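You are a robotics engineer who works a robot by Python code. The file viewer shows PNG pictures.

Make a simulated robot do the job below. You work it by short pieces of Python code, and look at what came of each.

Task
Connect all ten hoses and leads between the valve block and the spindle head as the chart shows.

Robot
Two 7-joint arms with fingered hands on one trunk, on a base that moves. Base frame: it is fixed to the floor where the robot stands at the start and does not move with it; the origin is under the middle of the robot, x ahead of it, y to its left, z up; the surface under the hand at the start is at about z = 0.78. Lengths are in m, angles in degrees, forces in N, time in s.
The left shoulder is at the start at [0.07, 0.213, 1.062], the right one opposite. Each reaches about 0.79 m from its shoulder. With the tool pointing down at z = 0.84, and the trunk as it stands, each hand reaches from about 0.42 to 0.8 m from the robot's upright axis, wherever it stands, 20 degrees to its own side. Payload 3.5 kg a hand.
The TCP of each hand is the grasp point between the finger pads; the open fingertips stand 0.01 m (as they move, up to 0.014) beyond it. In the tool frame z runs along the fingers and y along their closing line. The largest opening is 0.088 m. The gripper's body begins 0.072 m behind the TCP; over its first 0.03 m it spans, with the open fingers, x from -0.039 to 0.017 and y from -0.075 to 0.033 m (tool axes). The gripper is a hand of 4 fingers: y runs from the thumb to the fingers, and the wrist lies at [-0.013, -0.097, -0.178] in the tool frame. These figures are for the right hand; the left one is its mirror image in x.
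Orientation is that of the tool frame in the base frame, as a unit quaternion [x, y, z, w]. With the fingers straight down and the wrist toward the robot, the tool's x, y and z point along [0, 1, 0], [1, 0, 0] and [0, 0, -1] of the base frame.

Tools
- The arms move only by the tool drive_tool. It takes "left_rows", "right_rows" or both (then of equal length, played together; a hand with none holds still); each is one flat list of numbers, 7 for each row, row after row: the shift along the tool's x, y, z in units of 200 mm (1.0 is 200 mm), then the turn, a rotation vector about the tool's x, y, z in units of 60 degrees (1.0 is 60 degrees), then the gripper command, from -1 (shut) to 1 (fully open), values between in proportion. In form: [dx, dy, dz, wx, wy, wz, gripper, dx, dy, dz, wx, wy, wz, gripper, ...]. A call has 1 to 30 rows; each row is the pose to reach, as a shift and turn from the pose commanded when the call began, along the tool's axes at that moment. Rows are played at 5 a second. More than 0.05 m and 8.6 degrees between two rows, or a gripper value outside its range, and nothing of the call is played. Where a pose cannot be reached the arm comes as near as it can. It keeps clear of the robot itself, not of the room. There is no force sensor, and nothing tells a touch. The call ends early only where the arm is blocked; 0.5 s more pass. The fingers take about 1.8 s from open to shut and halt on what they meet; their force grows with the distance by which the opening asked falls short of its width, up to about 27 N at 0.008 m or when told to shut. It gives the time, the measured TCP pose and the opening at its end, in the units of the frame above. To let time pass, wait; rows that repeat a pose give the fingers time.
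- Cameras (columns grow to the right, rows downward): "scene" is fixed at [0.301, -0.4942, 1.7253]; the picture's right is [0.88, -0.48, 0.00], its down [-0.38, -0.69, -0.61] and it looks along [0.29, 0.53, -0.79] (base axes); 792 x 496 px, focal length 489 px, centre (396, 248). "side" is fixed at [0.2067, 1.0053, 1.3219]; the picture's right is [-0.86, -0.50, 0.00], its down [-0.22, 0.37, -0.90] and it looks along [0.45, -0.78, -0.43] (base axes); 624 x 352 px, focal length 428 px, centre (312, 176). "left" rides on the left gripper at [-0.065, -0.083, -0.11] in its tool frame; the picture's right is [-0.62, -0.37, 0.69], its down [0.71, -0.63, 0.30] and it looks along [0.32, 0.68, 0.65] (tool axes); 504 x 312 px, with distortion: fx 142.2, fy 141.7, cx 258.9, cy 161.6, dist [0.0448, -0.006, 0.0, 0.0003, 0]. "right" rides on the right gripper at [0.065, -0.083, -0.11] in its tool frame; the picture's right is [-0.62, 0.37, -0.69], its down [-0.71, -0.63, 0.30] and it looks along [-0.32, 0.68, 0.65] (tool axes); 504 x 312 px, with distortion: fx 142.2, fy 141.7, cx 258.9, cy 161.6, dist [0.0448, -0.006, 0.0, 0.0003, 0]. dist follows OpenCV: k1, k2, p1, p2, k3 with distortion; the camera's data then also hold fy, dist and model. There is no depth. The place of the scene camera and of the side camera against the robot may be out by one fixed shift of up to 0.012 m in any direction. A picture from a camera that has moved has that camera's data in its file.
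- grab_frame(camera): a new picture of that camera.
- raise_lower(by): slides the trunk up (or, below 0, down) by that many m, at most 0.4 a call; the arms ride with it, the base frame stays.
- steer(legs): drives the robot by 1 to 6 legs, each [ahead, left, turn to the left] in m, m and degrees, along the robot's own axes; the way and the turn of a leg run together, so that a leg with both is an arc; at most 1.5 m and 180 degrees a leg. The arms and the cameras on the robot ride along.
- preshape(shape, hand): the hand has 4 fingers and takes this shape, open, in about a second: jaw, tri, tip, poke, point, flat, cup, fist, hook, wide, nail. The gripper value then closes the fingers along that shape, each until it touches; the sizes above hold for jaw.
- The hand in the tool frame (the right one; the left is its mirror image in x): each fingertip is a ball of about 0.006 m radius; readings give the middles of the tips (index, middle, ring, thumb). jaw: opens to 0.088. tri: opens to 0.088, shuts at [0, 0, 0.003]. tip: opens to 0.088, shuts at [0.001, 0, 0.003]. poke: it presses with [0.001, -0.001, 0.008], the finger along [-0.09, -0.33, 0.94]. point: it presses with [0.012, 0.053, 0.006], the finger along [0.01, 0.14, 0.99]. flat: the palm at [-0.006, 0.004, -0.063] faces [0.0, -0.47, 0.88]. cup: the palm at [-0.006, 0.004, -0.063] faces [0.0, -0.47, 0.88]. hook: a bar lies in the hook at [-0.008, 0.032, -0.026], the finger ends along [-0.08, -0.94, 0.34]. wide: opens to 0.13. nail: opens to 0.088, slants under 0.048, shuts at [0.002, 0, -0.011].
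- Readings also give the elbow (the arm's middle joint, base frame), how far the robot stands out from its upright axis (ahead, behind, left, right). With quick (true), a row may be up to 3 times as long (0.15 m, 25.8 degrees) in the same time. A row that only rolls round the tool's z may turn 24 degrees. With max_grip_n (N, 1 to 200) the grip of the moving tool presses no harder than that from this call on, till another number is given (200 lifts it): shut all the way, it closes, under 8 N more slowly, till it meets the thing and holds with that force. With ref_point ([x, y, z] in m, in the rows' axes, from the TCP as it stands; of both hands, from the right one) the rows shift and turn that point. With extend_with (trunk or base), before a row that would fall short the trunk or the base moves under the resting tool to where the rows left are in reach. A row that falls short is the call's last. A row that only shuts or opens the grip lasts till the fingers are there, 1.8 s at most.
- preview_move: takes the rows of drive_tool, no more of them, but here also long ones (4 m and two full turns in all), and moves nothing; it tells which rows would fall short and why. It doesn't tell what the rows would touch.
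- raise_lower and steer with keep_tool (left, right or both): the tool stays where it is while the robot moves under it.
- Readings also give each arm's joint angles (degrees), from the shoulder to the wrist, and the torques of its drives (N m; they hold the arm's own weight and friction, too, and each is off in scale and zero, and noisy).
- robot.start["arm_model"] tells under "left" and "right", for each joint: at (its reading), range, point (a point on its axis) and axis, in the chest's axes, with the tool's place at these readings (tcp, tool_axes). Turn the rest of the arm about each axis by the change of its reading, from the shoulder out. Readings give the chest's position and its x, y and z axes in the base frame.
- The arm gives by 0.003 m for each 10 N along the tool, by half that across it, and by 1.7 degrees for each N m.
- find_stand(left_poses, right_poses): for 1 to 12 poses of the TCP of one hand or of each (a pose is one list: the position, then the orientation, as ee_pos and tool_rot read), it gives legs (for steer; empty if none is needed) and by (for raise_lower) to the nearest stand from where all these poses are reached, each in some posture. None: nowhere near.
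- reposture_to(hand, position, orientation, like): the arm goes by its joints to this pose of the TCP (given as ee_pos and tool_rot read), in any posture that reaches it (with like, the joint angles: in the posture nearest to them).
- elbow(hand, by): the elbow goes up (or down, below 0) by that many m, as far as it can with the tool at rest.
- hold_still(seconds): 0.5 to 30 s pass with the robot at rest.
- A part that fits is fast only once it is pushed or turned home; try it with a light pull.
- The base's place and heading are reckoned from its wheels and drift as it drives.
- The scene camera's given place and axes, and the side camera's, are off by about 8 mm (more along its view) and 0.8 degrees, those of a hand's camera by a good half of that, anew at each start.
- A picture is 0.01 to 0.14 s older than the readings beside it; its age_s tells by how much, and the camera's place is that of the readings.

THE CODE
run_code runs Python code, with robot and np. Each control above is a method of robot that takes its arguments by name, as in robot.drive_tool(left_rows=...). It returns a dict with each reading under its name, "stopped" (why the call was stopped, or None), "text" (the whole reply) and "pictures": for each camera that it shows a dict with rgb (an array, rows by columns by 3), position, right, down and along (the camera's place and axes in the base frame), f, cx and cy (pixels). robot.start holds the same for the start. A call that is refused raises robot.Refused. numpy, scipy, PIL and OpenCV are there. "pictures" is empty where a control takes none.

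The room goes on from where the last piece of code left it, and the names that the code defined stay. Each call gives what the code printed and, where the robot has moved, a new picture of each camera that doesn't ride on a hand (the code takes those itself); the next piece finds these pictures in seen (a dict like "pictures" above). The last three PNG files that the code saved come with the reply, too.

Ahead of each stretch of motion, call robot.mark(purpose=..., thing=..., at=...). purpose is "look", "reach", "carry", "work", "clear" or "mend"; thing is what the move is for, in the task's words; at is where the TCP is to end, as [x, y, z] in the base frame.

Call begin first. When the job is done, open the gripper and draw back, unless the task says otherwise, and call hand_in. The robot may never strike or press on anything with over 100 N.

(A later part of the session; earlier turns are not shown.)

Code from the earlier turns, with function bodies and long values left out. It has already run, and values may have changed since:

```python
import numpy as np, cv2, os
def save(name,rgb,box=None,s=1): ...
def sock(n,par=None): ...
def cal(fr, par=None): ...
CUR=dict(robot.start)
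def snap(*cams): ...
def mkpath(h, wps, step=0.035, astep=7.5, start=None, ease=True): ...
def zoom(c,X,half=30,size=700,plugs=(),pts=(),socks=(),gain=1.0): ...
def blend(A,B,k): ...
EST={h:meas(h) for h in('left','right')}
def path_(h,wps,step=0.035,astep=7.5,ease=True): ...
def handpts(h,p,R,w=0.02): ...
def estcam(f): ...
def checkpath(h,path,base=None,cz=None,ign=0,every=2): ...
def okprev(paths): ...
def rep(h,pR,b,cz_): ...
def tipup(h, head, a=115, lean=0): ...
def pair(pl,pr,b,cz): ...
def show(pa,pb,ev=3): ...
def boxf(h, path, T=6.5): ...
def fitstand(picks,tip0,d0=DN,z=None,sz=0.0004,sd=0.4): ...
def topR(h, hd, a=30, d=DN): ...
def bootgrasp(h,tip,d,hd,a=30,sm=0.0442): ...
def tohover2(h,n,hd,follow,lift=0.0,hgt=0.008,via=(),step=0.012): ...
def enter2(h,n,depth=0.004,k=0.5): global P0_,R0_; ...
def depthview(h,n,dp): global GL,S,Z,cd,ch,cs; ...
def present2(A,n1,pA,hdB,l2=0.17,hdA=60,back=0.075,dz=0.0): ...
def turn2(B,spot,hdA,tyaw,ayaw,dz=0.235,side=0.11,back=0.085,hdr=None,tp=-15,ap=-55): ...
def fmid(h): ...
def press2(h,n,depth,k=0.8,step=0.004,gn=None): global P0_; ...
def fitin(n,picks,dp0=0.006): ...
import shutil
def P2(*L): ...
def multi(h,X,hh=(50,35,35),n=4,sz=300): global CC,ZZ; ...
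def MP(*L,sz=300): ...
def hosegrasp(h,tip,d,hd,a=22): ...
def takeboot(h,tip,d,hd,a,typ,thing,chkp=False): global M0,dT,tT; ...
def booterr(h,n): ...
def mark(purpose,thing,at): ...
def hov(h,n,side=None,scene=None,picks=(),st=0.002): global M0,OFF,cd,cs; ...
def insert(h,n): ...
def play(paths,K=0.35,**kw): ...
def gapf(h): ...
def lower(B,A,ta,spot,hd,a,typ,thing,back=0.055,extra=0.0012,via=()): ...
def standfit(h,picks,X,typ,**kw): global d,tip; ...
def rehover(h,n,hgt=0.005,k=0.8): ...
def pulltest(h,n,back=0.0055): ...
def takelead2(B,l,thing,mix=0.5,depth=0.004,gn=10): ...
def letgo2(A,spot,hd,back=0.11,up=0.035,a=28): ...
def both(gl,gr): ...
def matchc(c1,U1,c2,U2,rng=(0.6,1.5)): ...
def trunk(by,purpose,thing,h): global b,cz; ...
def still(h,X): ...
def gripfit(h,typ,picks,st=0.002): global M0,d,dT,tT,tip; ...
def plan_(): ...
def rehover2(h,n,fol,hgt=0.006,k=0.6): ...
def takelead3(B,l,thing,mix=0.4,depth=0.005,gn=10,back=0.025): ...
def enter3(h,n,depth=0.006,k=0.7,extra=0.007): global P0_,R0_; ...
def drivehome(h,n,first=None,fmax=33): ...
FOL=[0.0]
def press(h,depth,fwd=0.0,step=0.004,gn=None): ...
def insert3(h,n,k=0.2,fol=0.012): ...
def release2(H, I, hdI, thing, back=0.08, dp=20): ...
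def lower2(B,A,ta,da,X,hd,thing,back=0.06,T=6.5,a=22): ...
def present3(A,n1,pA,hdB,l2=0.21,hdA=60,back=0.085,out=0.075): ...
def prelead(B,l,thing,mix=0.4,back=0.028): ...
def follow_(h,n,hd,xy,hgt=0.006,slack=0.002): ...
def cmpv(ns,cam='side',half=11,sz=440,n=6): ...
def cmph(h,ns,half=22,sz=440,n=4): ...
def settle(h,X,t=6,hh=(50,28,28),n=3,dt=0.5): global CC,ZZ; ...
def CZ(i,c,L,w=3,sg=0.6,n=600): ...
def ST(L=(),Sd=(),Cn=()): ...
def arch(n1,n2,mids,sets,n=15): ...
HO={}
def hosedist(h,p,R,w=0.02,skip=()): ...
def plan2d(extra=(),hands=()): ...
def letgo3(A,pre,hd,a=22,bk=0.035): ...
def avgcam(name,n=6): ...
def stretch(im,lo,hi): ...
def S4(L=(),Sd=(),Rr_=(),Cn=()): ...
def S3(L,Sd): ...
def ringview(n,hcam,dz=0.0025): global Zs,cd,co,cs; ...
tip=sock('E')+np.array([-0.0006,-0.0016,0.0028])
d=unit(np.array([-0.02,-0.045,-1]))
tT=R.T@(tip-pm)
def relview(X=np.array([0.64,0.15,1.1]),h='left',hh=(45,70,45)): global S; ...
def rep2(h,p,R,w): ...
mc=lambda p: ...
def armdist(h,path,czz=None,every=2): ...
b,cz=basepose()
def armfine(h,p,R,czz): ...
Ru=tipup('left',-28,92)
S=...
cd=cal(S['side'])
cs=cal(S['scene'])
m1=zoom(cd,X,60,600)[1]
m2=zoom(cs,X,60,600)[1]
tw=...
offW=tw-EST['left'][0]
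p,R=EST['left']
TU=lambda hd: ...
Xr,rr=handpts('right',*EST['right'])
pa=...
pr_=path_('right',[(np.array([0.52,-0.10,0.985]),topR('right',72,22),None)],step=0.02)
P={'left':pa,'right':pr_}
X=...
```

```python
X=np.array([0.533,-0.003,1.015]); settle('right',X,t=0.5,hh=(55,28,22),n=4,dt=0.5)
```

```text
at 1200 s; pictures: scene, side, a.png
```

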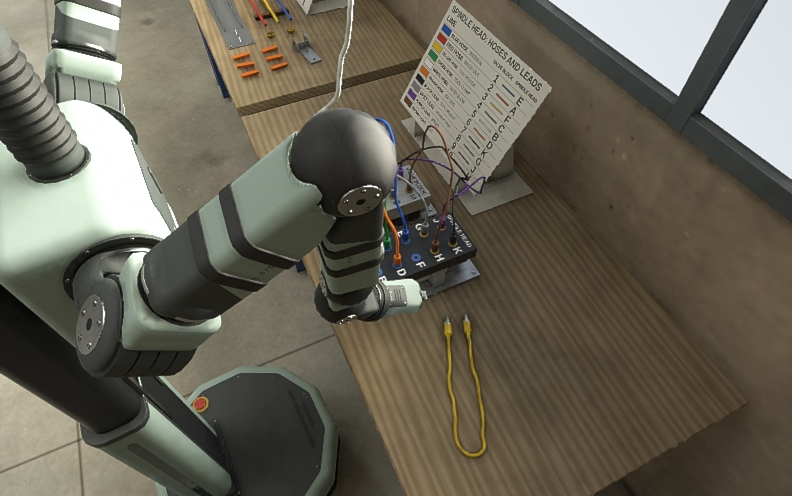

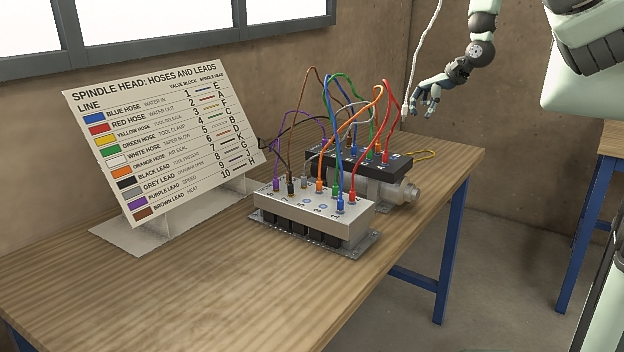

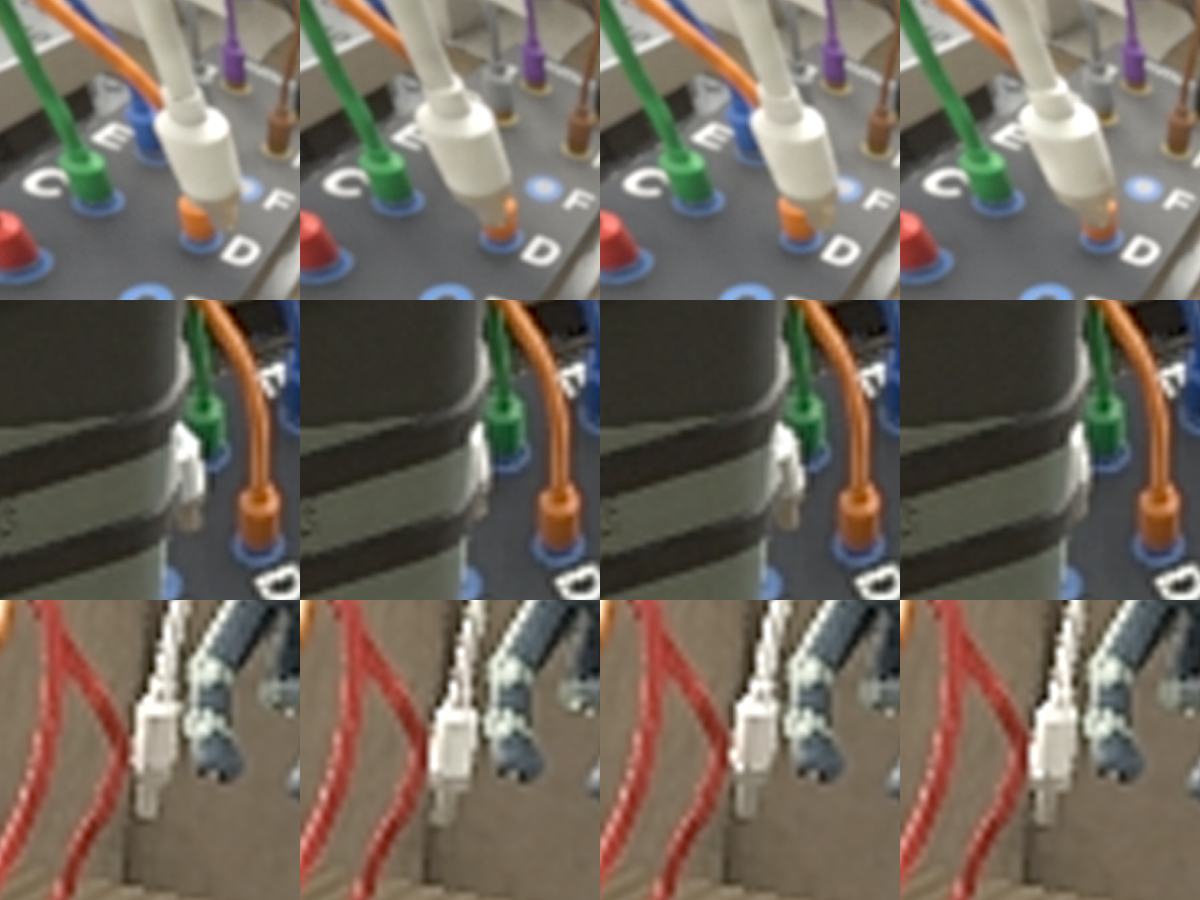

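```python
t1,d1=fitstand(MP((0,0.043,193,128,0.6),(0,0.022,208,178,0.7),(0,0.0,221,218,1.0),(1,0.0,190,521,0.8),(2,0.043,159,708,0.5),(2,0.022,153,762,0.5),(2,0.0,147,815,0.6)),np.array([0.535,0,0.99]))
t2,d2=fitstand(MP((0,0.043,153,122,0.6),(0,0.022,176,176,0.7),(0,0.0,192,220,1.0),(1,0.0,178,510,1.0),(2,0.043,156,712,0.5),(2,0.022,150,768,0.5),(2,0.0,142,822,0.6)),np.array([0.535,0,0.99]))
ta=0.5*(t1+t2); spot=np.array([0.532,0.007,0.896]); print(ta)
lower('left','right',ta,spot,70,22,'hose','white hose plug',back=0.06)
```

```text
res [ 0.   0.1 -0.9  0.4  0.2 -0.1  0.2 -0.3  0.4  1.7  0.6  0.2  0.4 -1.2  0.8] sd mm [0.7 0.6 0.6] deg [1.1 1.2] tip [ 0.5397 -0.0152  0.9855] d [ 0.119 -0.045 -0.992] lean 7
res [ 0.   0.3 -1.1  0.1 -0.3  0.5 -0.8 -1.   0.5  2.1  1.8  0.8  1.1  0.   1.1] sd mm [0.7 0.6 0.6] deg [1.  1.2] tip [ 0.5372 -0.008   0.9846] d [ 0.108 -0.057 -0.993] lean 7
[ 0.5384 -0.0116  0.9851]
right rows 5 min margin 3 ikerr 0.000 closest 0.078 ('idx1', 'D', 4)
L m9 e0.000 R m13 e0.000 gap 0.136 th/elbow
left at [0.5251 0.0363 1.4105] err mm [-1.1 -0.   0.7] deg [0.  0.1 0. ] open 0.0 q [139  45  83 135  34  31  55] t 1204.1
right at [ 0.5109 -0.0493  0.9674] err mm [-0.1  1.2  1.7] deg [ 0.3 -0.   0. ] open 0.025 q [129 -11  12 140  14  54  50] t 1204.1
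no sockets seen
at 1205 s; pictures: scene, side, a.png
```

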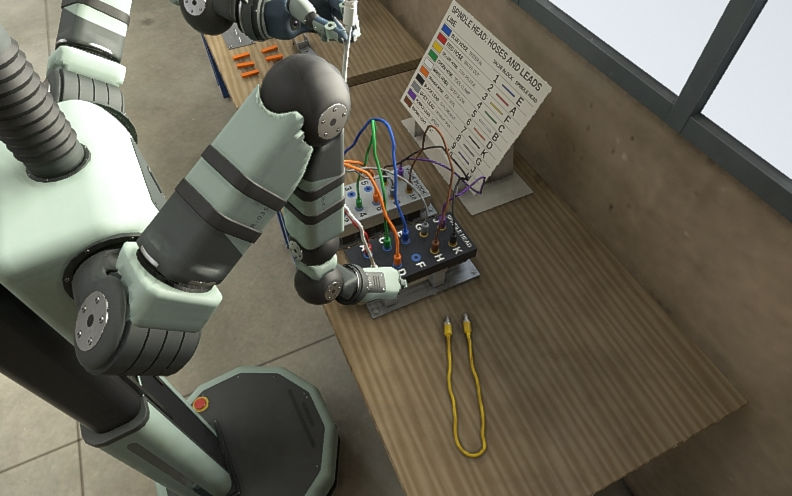

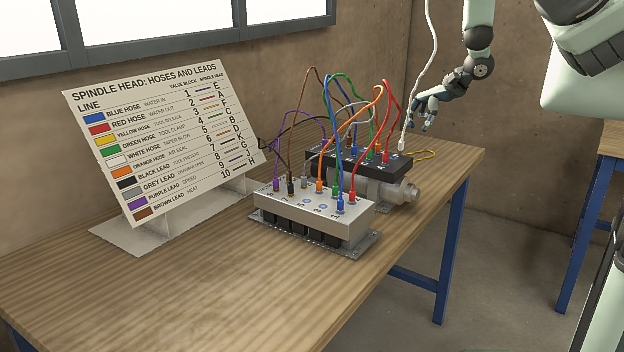

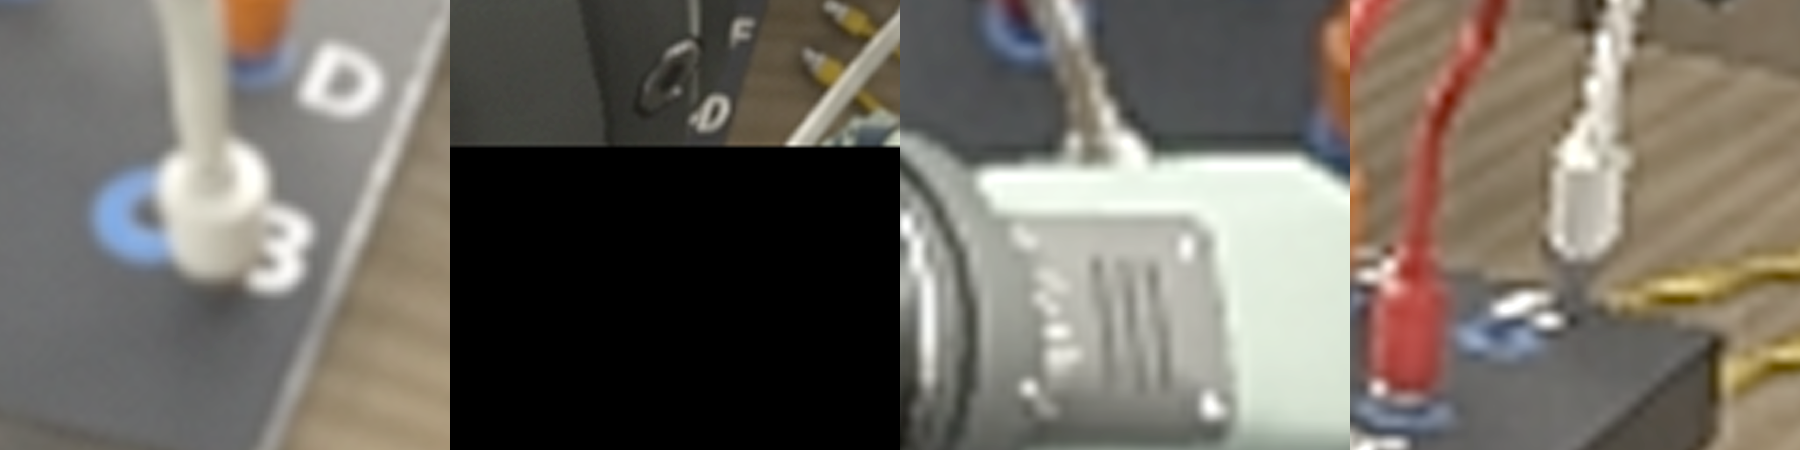

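```python
picks=[(0,0.043,214,184,0.5),(0,0.022,215,234,0.7),(0,None,218,275,1.0),(2,0.053,1092,112,1.0),(2,0.043,1105,165,1.0),(3,0.043,1592,162,0.5),(3,0.022,1584,240,0.5),(3,None,1574,295,0.7)]
standfit('right',picks,spot,'hose')
pR=bootgrasp('right',tip,d,70,22,0.0492); print(rep('right',pR,b,cz),pair(EST['left'],pR,b,cz)[0],pR[0]-EST['right'][0])
```

```text
res [ 0.  -0.5 -0.4  0.2  0.7 -0.   0.4  1.6 -0.1 -0.1  0.2 -0.8 -0.5  0.1  0.1] sd mm [1.2 1.1 0.8] deg [1.7 1.9] tip [0.5323 0.0069 0.8959] d [ 0.063 -0.073 -0.995] lean 6
m14 0.020 idx1/D L m9 e0.000 R m14 e0.000 gap 0.083 th/elbow [ 0.0174  0.0598 -0.0159]
at 1205 s; pictures: b.png
```

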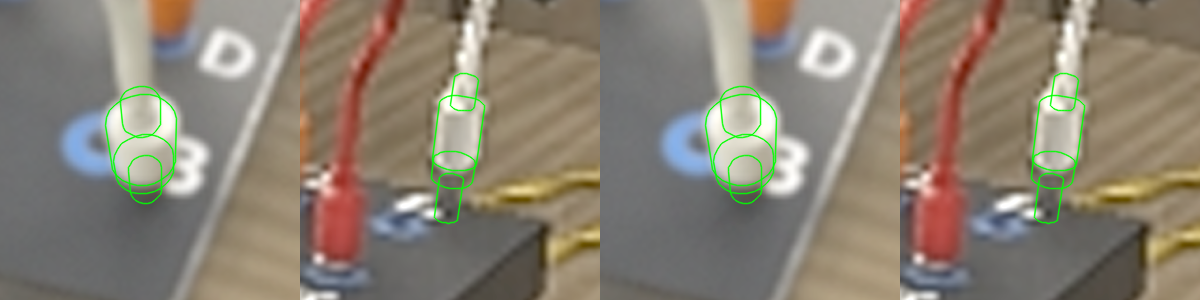

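```python
takeboot('right',tip,d,70,22,'hose','white hose plug'); print(gapf('right'),CUR['right_elbow'])
```

```text
right at [0.5287 0.0095 0.9508] err mm [ 0.3 -0.3  0.4] deg [-0.1 -0.1 -0.1] open 0.02 q [115  -9  38 131  62  47  74] t 1207.9
right open 0.0017 tips [[0.0079, 0.0062, 0.0038], [-0.0001, -0.0099, 0.0018]] t 1209.6
[[0.0079, 0.0062, 0.0038], [-0.0069, 0.004, 0.0022], [-0.0212, -0.0062, -0.0508], [-0.0001, -0.0099, 0.0018]]
loc right ['B'] shift mm [ 0.5 -0.9  0.4] deg [-0.02 -0.02 -0.01] rms px 0.04
15.0 [0.4507, -0.0748, 1.3611]
at 1210 s; pictures: scene, side, a.png
```

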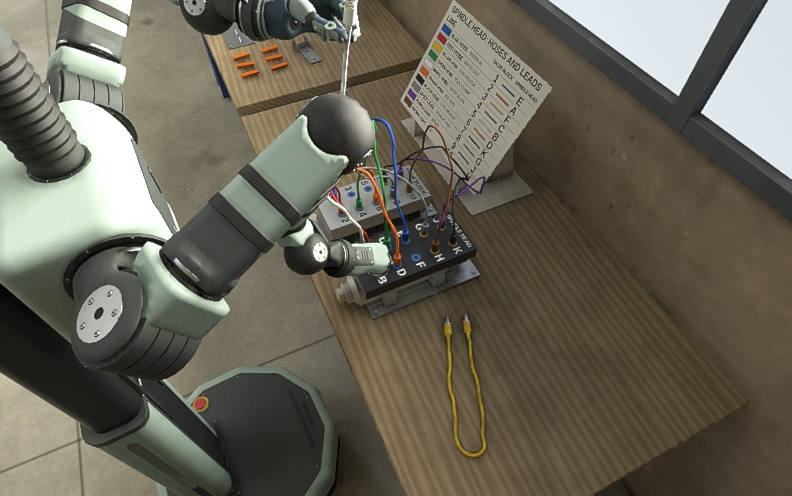

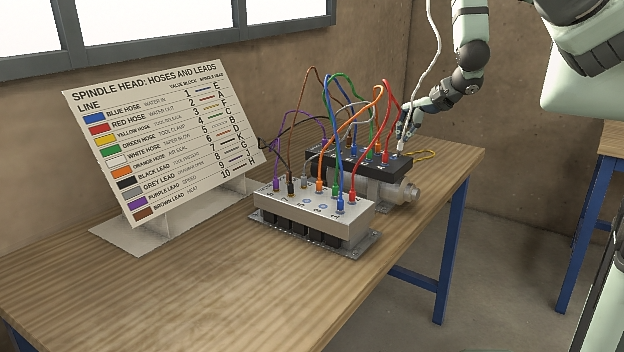

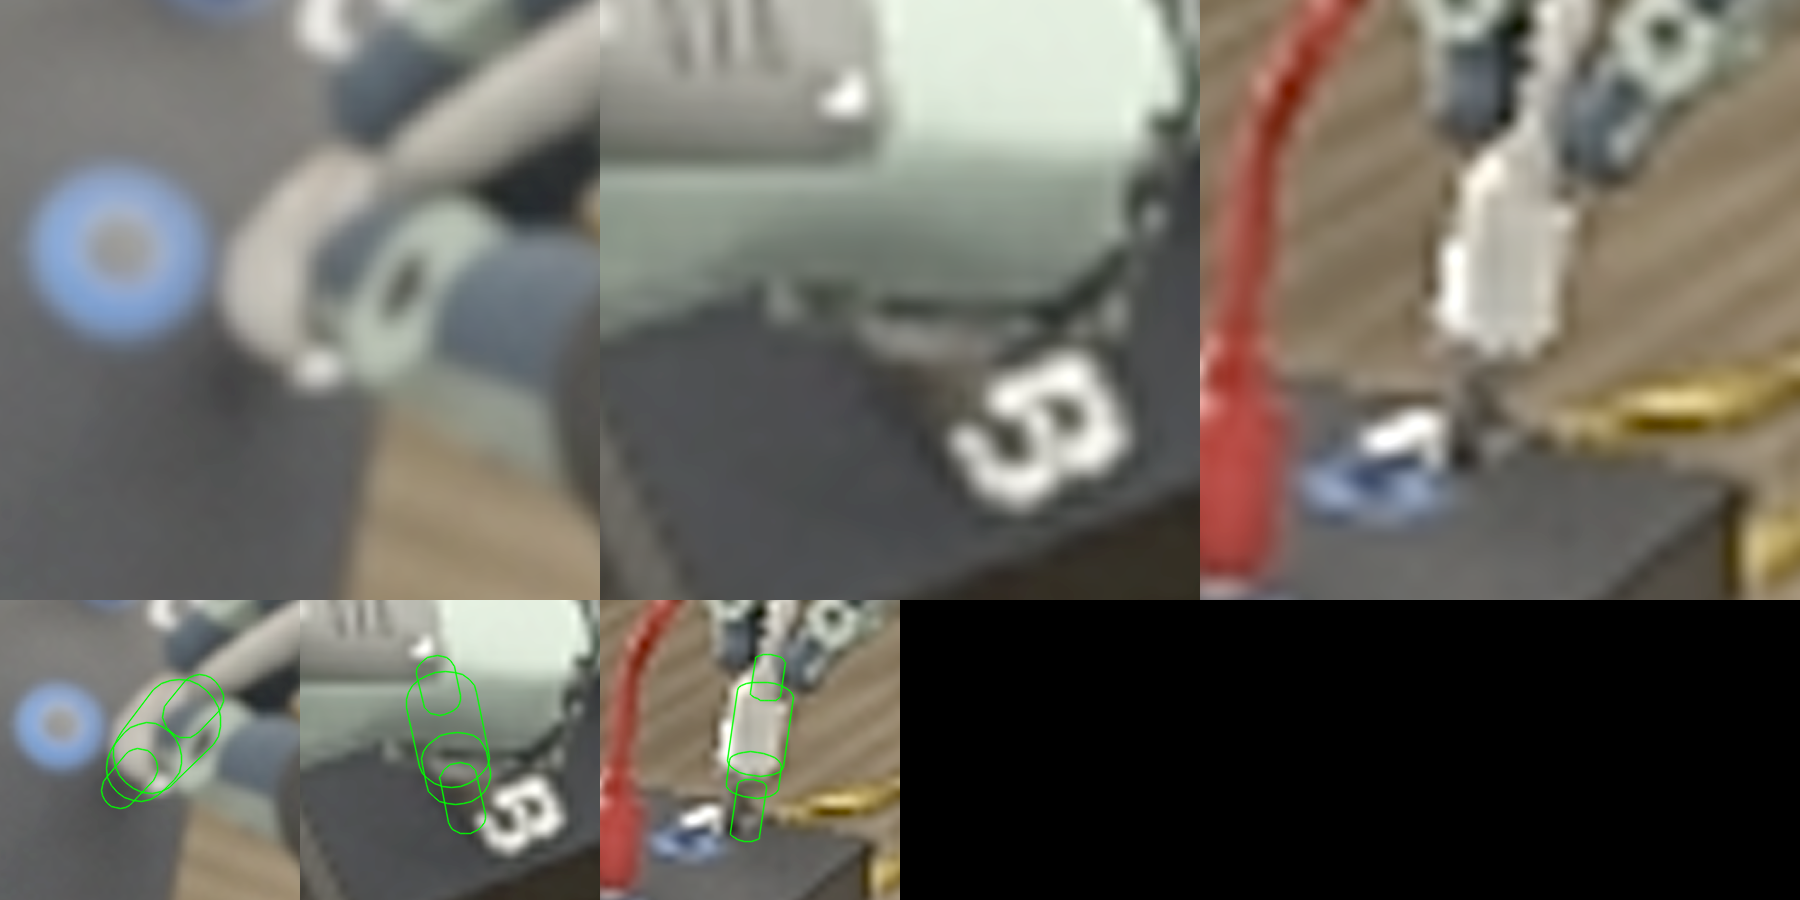

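```python
gripfit('right','hose',[(0,'s',225,270,0.6),(0,'s',285,175,0.6),(0,0.022,292,298,0.8),(1,0.022,912,300,0.9),(2,0.043,1520,190,0.6),(2,0.022,1499,335,0.5),(2,None,1480,440,0.7)])
print(tip); fol=follow_('right','B',70,np.array([0.035,0.005]),hgt=0.005,slack=0.0); print(fol)
tohover2('right','B',70,fol,lift=0.007,hgt=0.005,step=0.008)
```

```text
res [ 0.9  0.8 -0.4  0.  -0.3  0.5 -0.2  0.   0.1  0.3  0.4  0.2  0.1 -0.8  0.1] sd mm [1.4 1.3 0.9] deg [3. 2.] d [ 0.105 -0.097 -0.99 ]
tipT [-18.    1.2  52. ] [-0.38  0.05  0.92]
[0.5343 0.0074 0.896 ]
chord 0.462 holder [0.561 0.041 1.416] L m15 e0.000 R m17 e0.000 gap 0.160 th/fa3 m17 0.002 idx1/D
[0.035  0.005  0.0059]
right at [0.543  0.0189 0.957 ] err mm [-0.5 -0.5  0.7] deg [ 0.1 -0.  -0. ] open 0.0 q [118   3  39 128  45  42  52] t 1211.7
left at [0.5595 0.0428 1.4158] err mm [-1.3  1.5 -0.1] deg [ 0.1  0.1 -0. ] open 0.0 q [136  45  82 129  28  27  46] t 1211.7
loc right ['5', 'B'] shift mm [ 0.2 -0.8  0.2] deg [-0.03  0.    0.04] rms px 0.05
[[0.0081, 0.0045, 0.0049], [-0.0072, 0.0047, 0.0022], [-0.0214, -0.0052, -0.0481], [-0.0013, -0.0095, 0.0033]]
at 1212 s; pictures: scene, side, a.png
```

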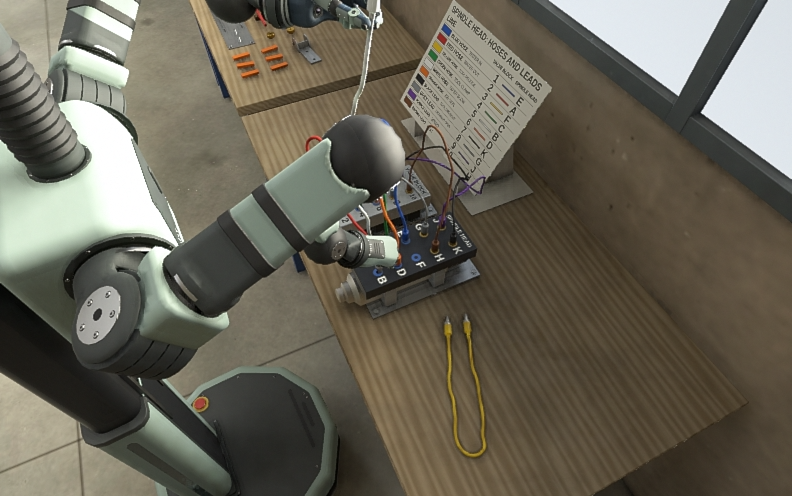

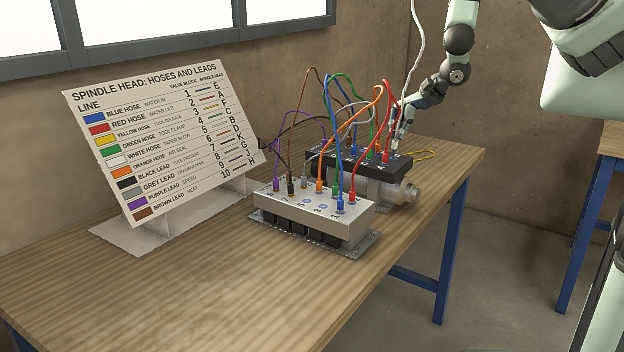

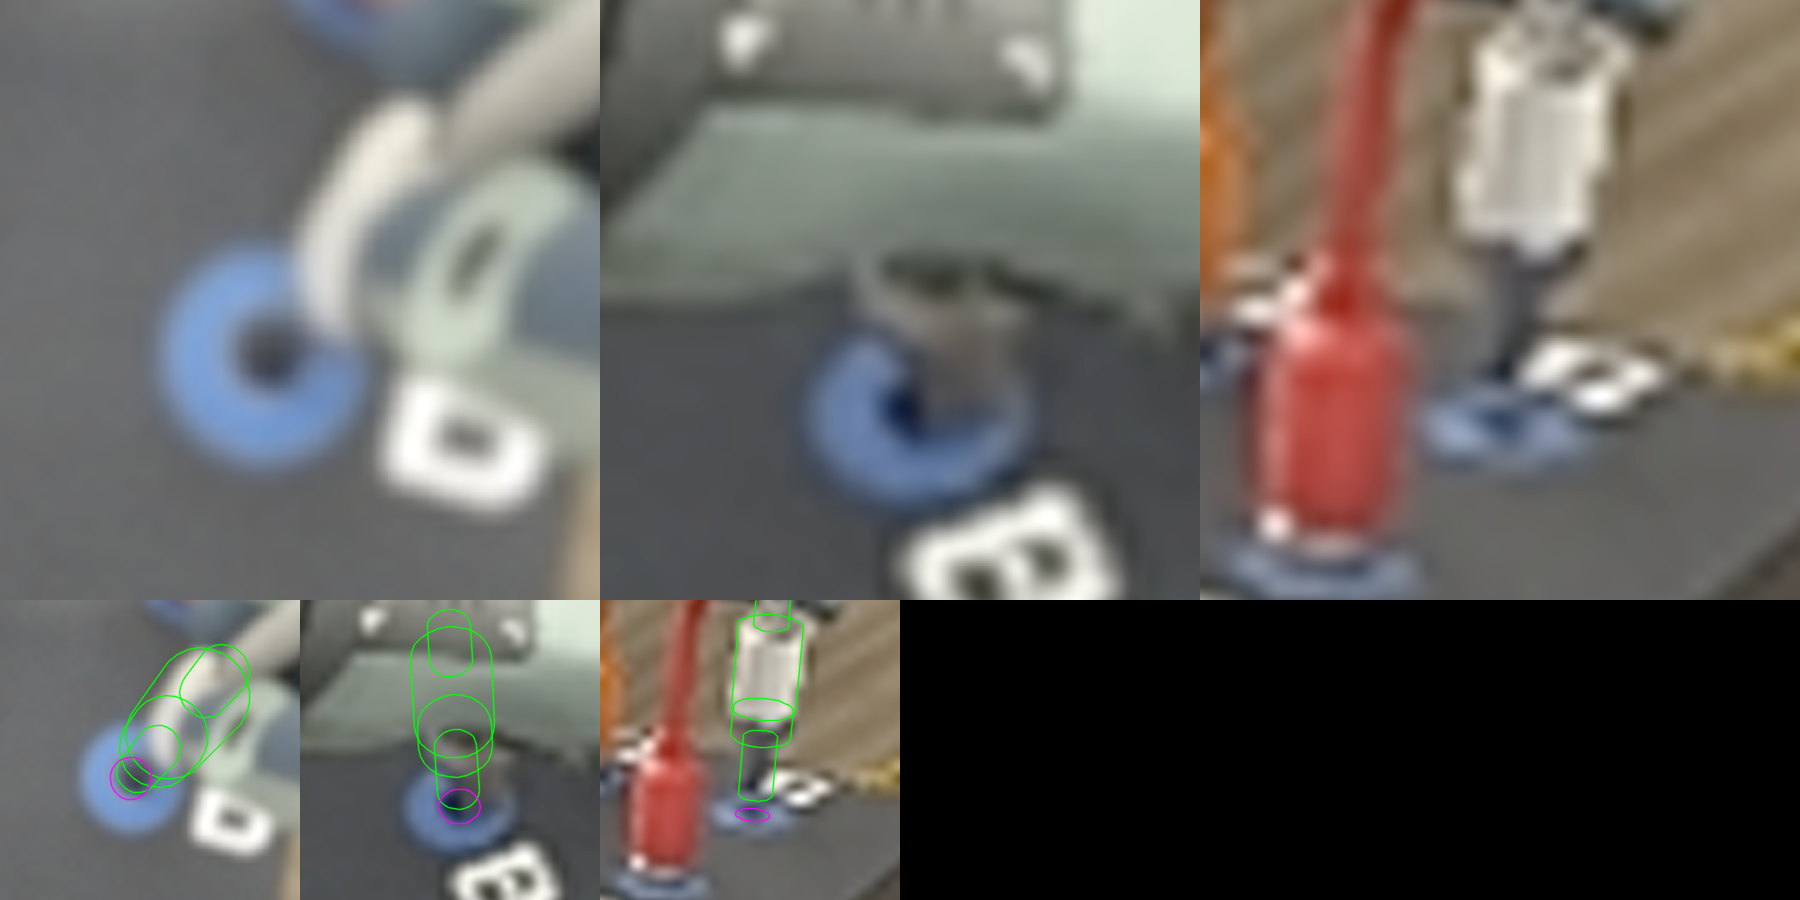

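```python
hov('right','B',side=(1503,428),scene=(918,413),picks=[(0,'s',298,258,0.6),(0,'s',338,160,0.6),(0,0.022,380,268,0.9),(1,0.0,964,385,0.6),(1,0.015,944,290,0.6),(2,None,1510,375,0.5),(2,0.022,1528,228,0.5),(2,0.043,1548,48,0.5)],st=0.002)
```

```text
res [-0.3 -0.6 -0.1  0.  -1.1  0.2 -0.6 -0.5 -0.5  1.2 -0.1  1.6  1.  -0.4 -2.  -0.1 -0.3] sd mm [0.8 1.  0.8] deg [2.1 1.9] d [ 0.06  -0.036 -0.998]
offset mm [ 2.4 -3.9  5.3] tipT [-19.8   4.5  51.2] dT [-0.39  0.12  0.91]
at 1212 s; pictures: a.png, c.png
```

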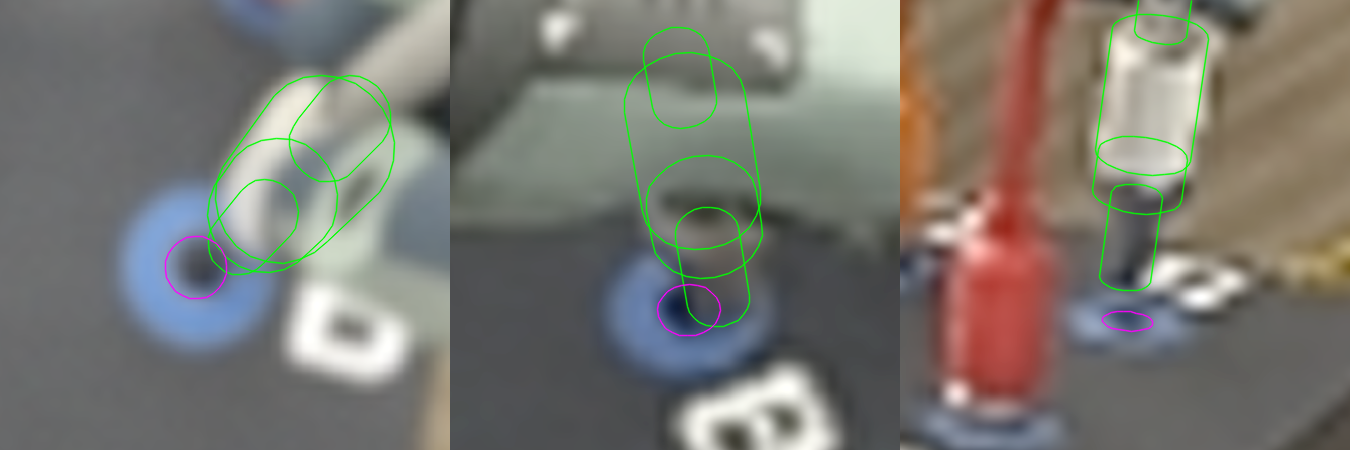

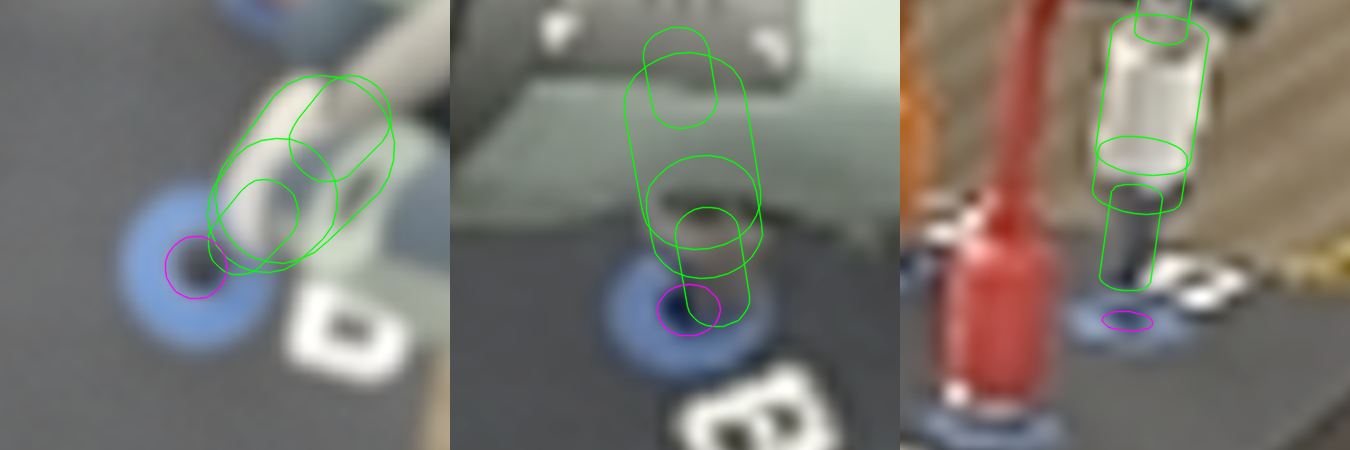

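```python
p,R=EST['right']; tT=tT+R.T@np.array([0.0002,-0.0005,0]); sh=sock('B')+[0,0,0.003]-(p+R@tT); rehover2('right','B',sh,hgt=0.003,k=0.0)
```

```text
right at [0.5405 0.0235 0.9541] err mm [-0.4  0.5 -0.4] deg [ 0.1 -0.  -0.1] open 0.0 q [117   2  39 127  46  42  54] t 1212.7
left at [0.5577 0.0464 1.4145] err mm [-0.   0.2  0.9] deg [-0.1  0.   0.1] open 0.0 q [134  46  84 130  29  28  46] t 1212.7
loc right ['5'] shift mm [-0.4  0.2 -0. ] deg [0.01 0.01 0.02] rms px 0.02
[[0.0081, 0.0045, 0.0049], [-0.0076, 0.0056, 0.004], [-0.0214, -0.0052, -0.0481], [-0.0013, -0.0095, 0.0033]]
at 1213 s; pictures: scene, side, a.png
```

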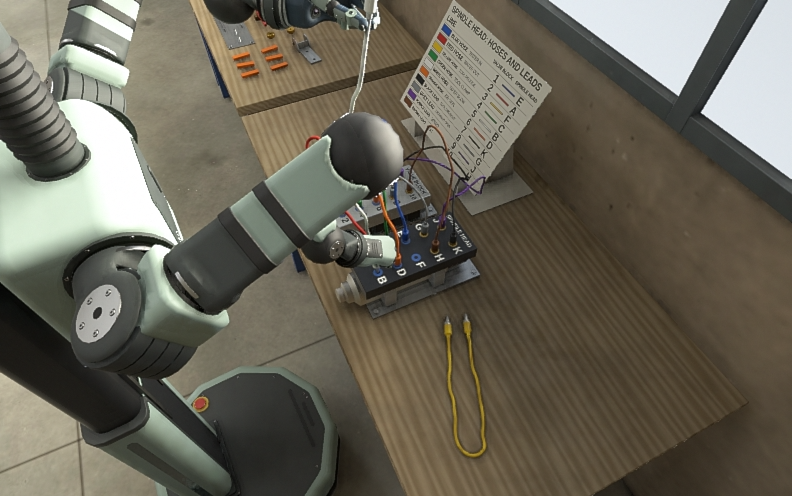

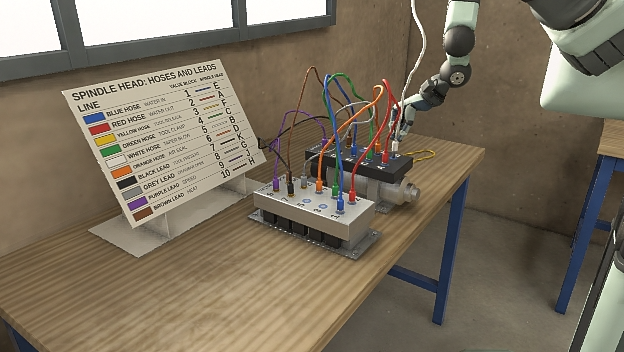

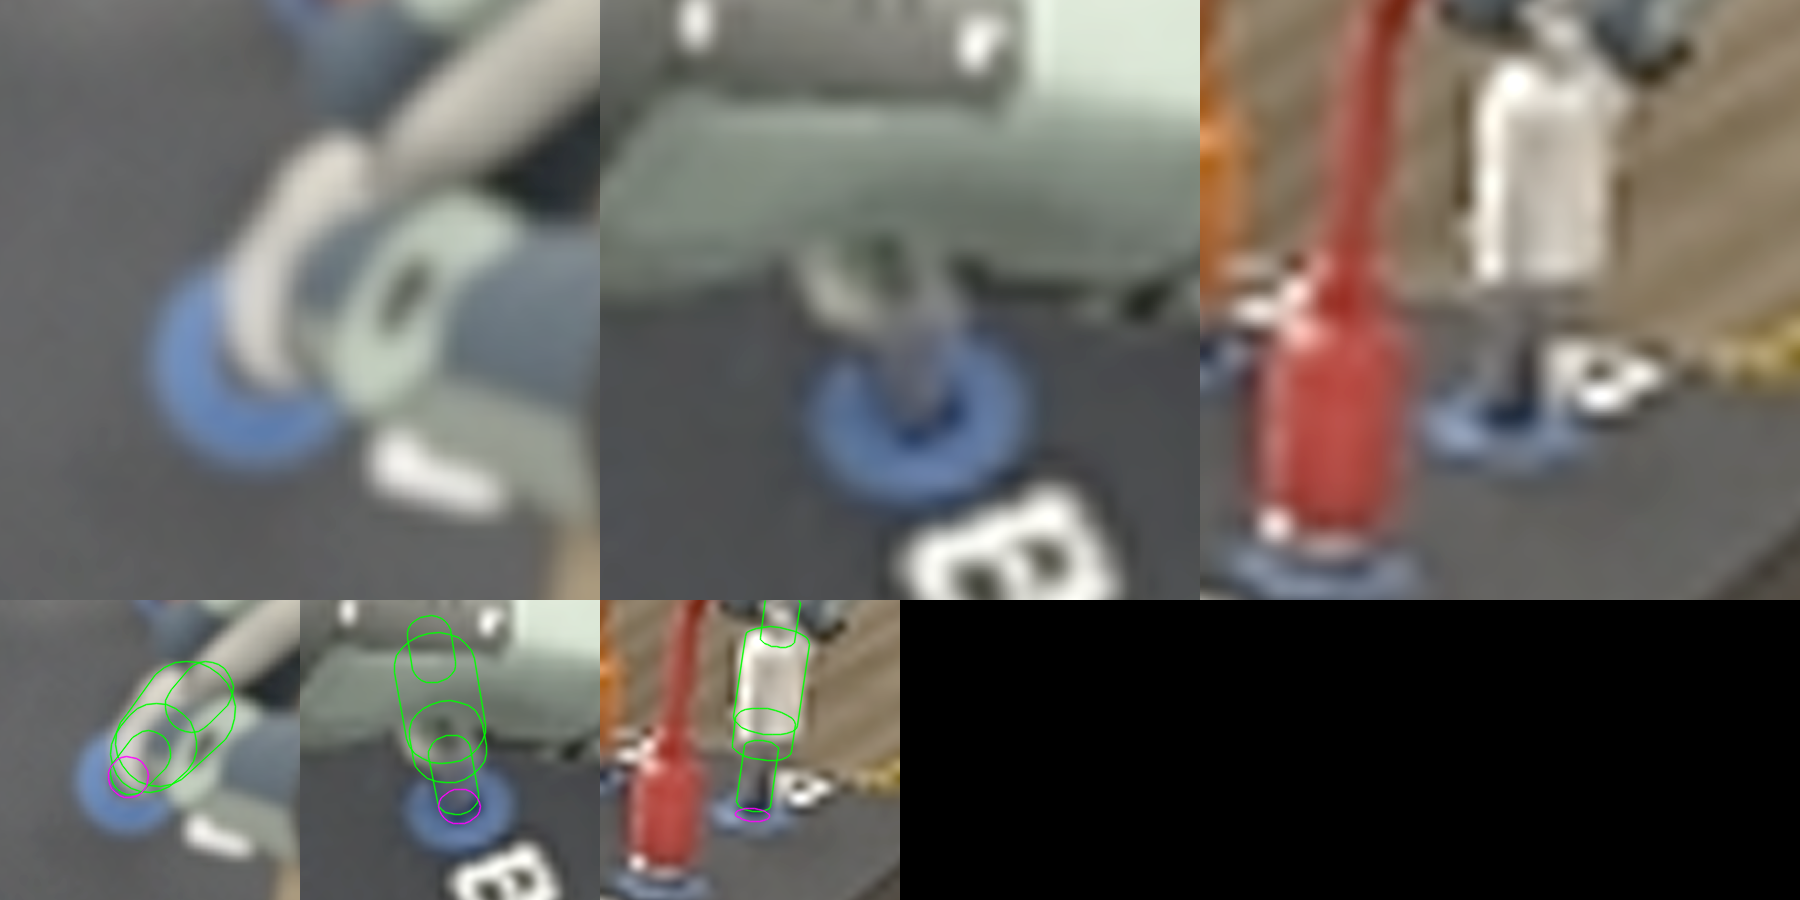

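```python
hov('right','B',side=(1503,428),scene=(918,413),picks=[(0,'s',226,285,0.6),(0,'s',272,180,0.6),(0,0.022,305,318,0.9),(1,0.0,920,392,0.7),(1,0.015,893,292,0.7),(2,None,1512,400,0.4),(2,0.022,1537,268,0.5),(2,0.043,1550,85,0.5)],st=0.002)
if np.linalg.norm((tip-sock('B'))[:2])<0.003:
    enter3('right','B',k=0.0,extra=0,depth=0.0055); e=booterr('right','B'); print(e*1000)
    if e[2]<-0.0037: shutil.copy('a.png','b.png'); FOL[0]=0.012; drivehome('right','B')
```

```text
res [-0.2  0.5 -0.5  0.  -0.7  0.6 -0.1 -1.9 -0.9  0.7 -0.2  1.2  0.  -0.4 -1.5  0.5  0.6] sd mm [0.8 1.  0.8] deg [2.2 1.7] d [ 0.062 -0.052 -0.997]
offset mm [-0.8  0.5  1.8] tipT [-20.7   4.5  51.9] dT [-0.4   0.12  0.91]
right at [0.5409 0.0224 0.948 ] err mm [-0.4 -0.4  1. ] deg [ 0.1 -0.1 -0.1] open 0.0 q [115   2  38 126  45  43  52] t 1214.0
left at [0.5584 0.0461 1.4074] err mm [-0.2  0.3  0.8] deg [ 0.1 -0.  -0. ] open 0.0 q [133  47  83 131  28  29  45] t 1214.0
force [ 0.3  0.1 -4. ] [[8.1, 4.5, 4.9], [-7.6, 5.6, 4.0], [-0.4, -9.6, 3.5]]
no sockets seen
[-3.585   2.6175 -4.3884]
cmd 18 force [  1.8   2.2 -15.1] depth [-0.5  1.4 13.7] open 0.0003 [[8.1, 4.5, 4.9], [-6.2, 3.4, 3.0], [-0.4, -9.6, 3.5]] t 1215.0
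   boot off / tip depth mm [ -0.2  -0.  -13.2]
cmd 26 force [  1.6   3.4 -18.5] depth [-0.7  2.  19.4] open 0.001 [[8.2, 3.4, 4.5], [-7.5, 2.4, 1.9], [1.8, -11.2, 2.5]] t 1215.7
   boot off / tip depth mm [ -0.9   0.2 -17.7]
cmd 33 force [  1.7   4.7 -25.6] depth [-0.7  1.8 23.8] open 0.001 [[8.2, 3.4, 4.5], [-7.8, -1.4, -1.4], [0.8, -12.4, 2.3]] t 1216.4
   boot off / tip depth mm [ -1.9  -0.1 -21.5]
bottomed (fingers sliding)
at 1216 s; pictures: scene, side, c.png, b.png, a.png
```

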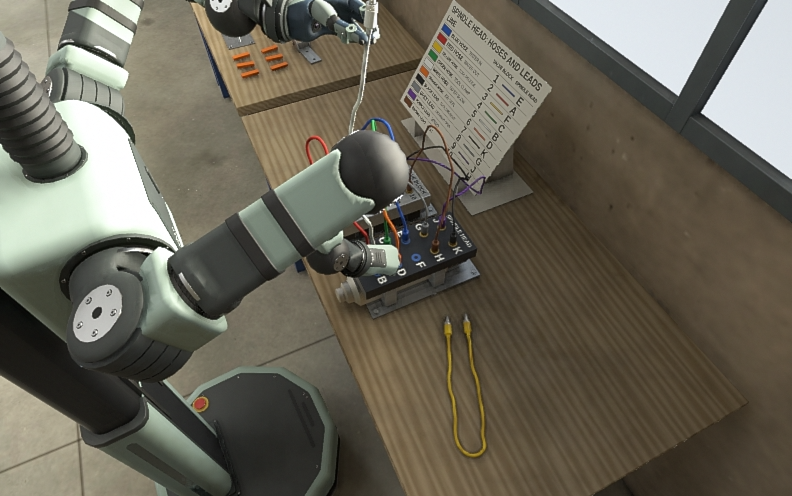

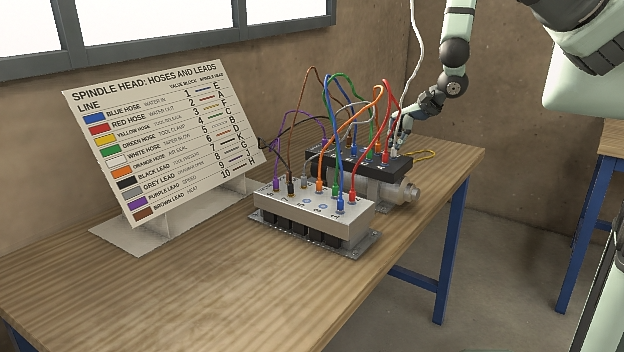

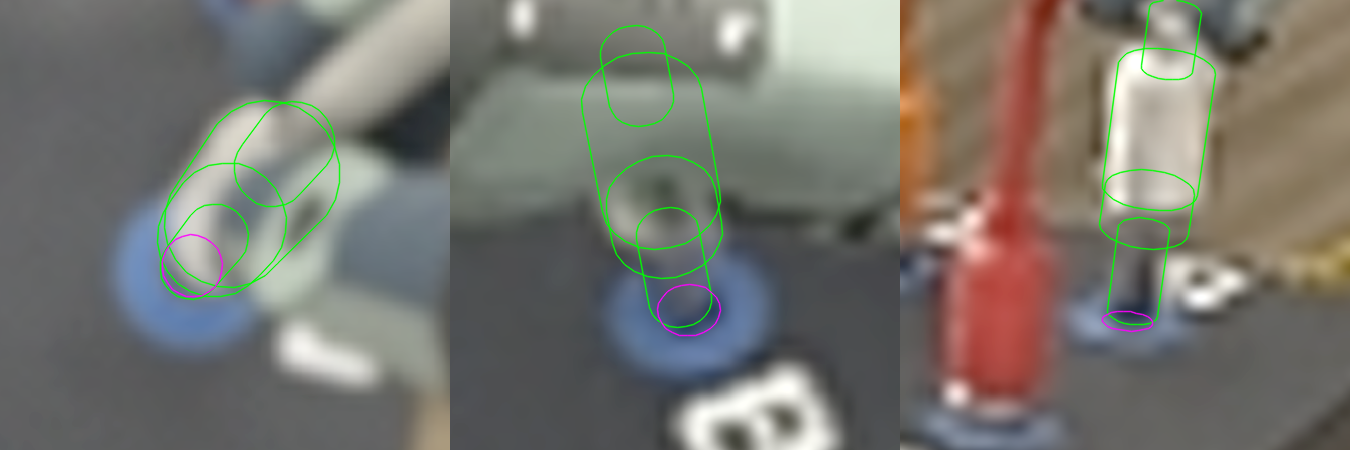

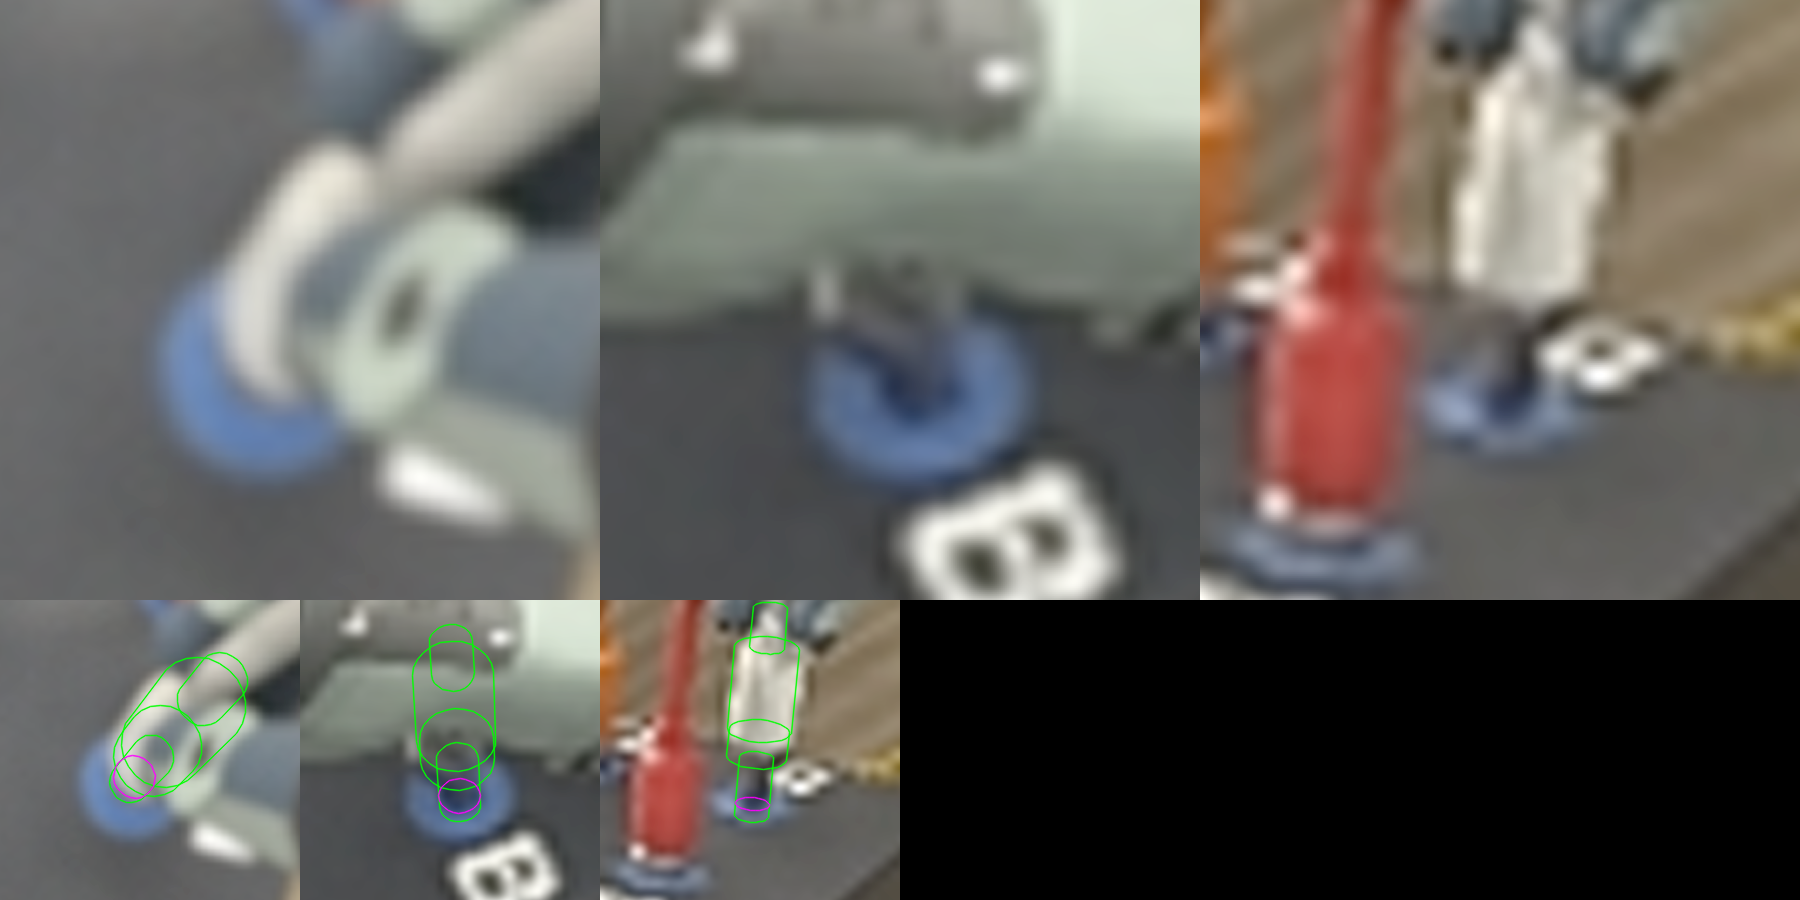

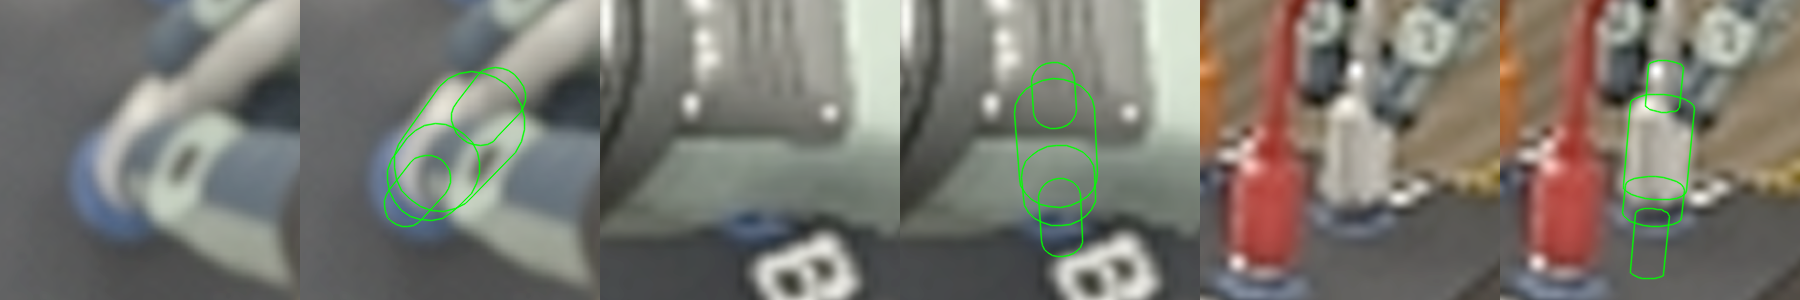

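```python
pulltest('right','B',back=0.011)
```

```text
cmd 12 force [ 1.8  1.4 -0.3] depth [ 1.1 -0.9 13.1] open 0.0 [[8.1, 4.7, 3.6], [-7.2, 4.3, 2.6], [-1.3, -10.4, 3.5]] t 1217.4
[ -1.3124   1.3317 -12.451 ]
at 1217 s; pictures: scene, side, a.png
```

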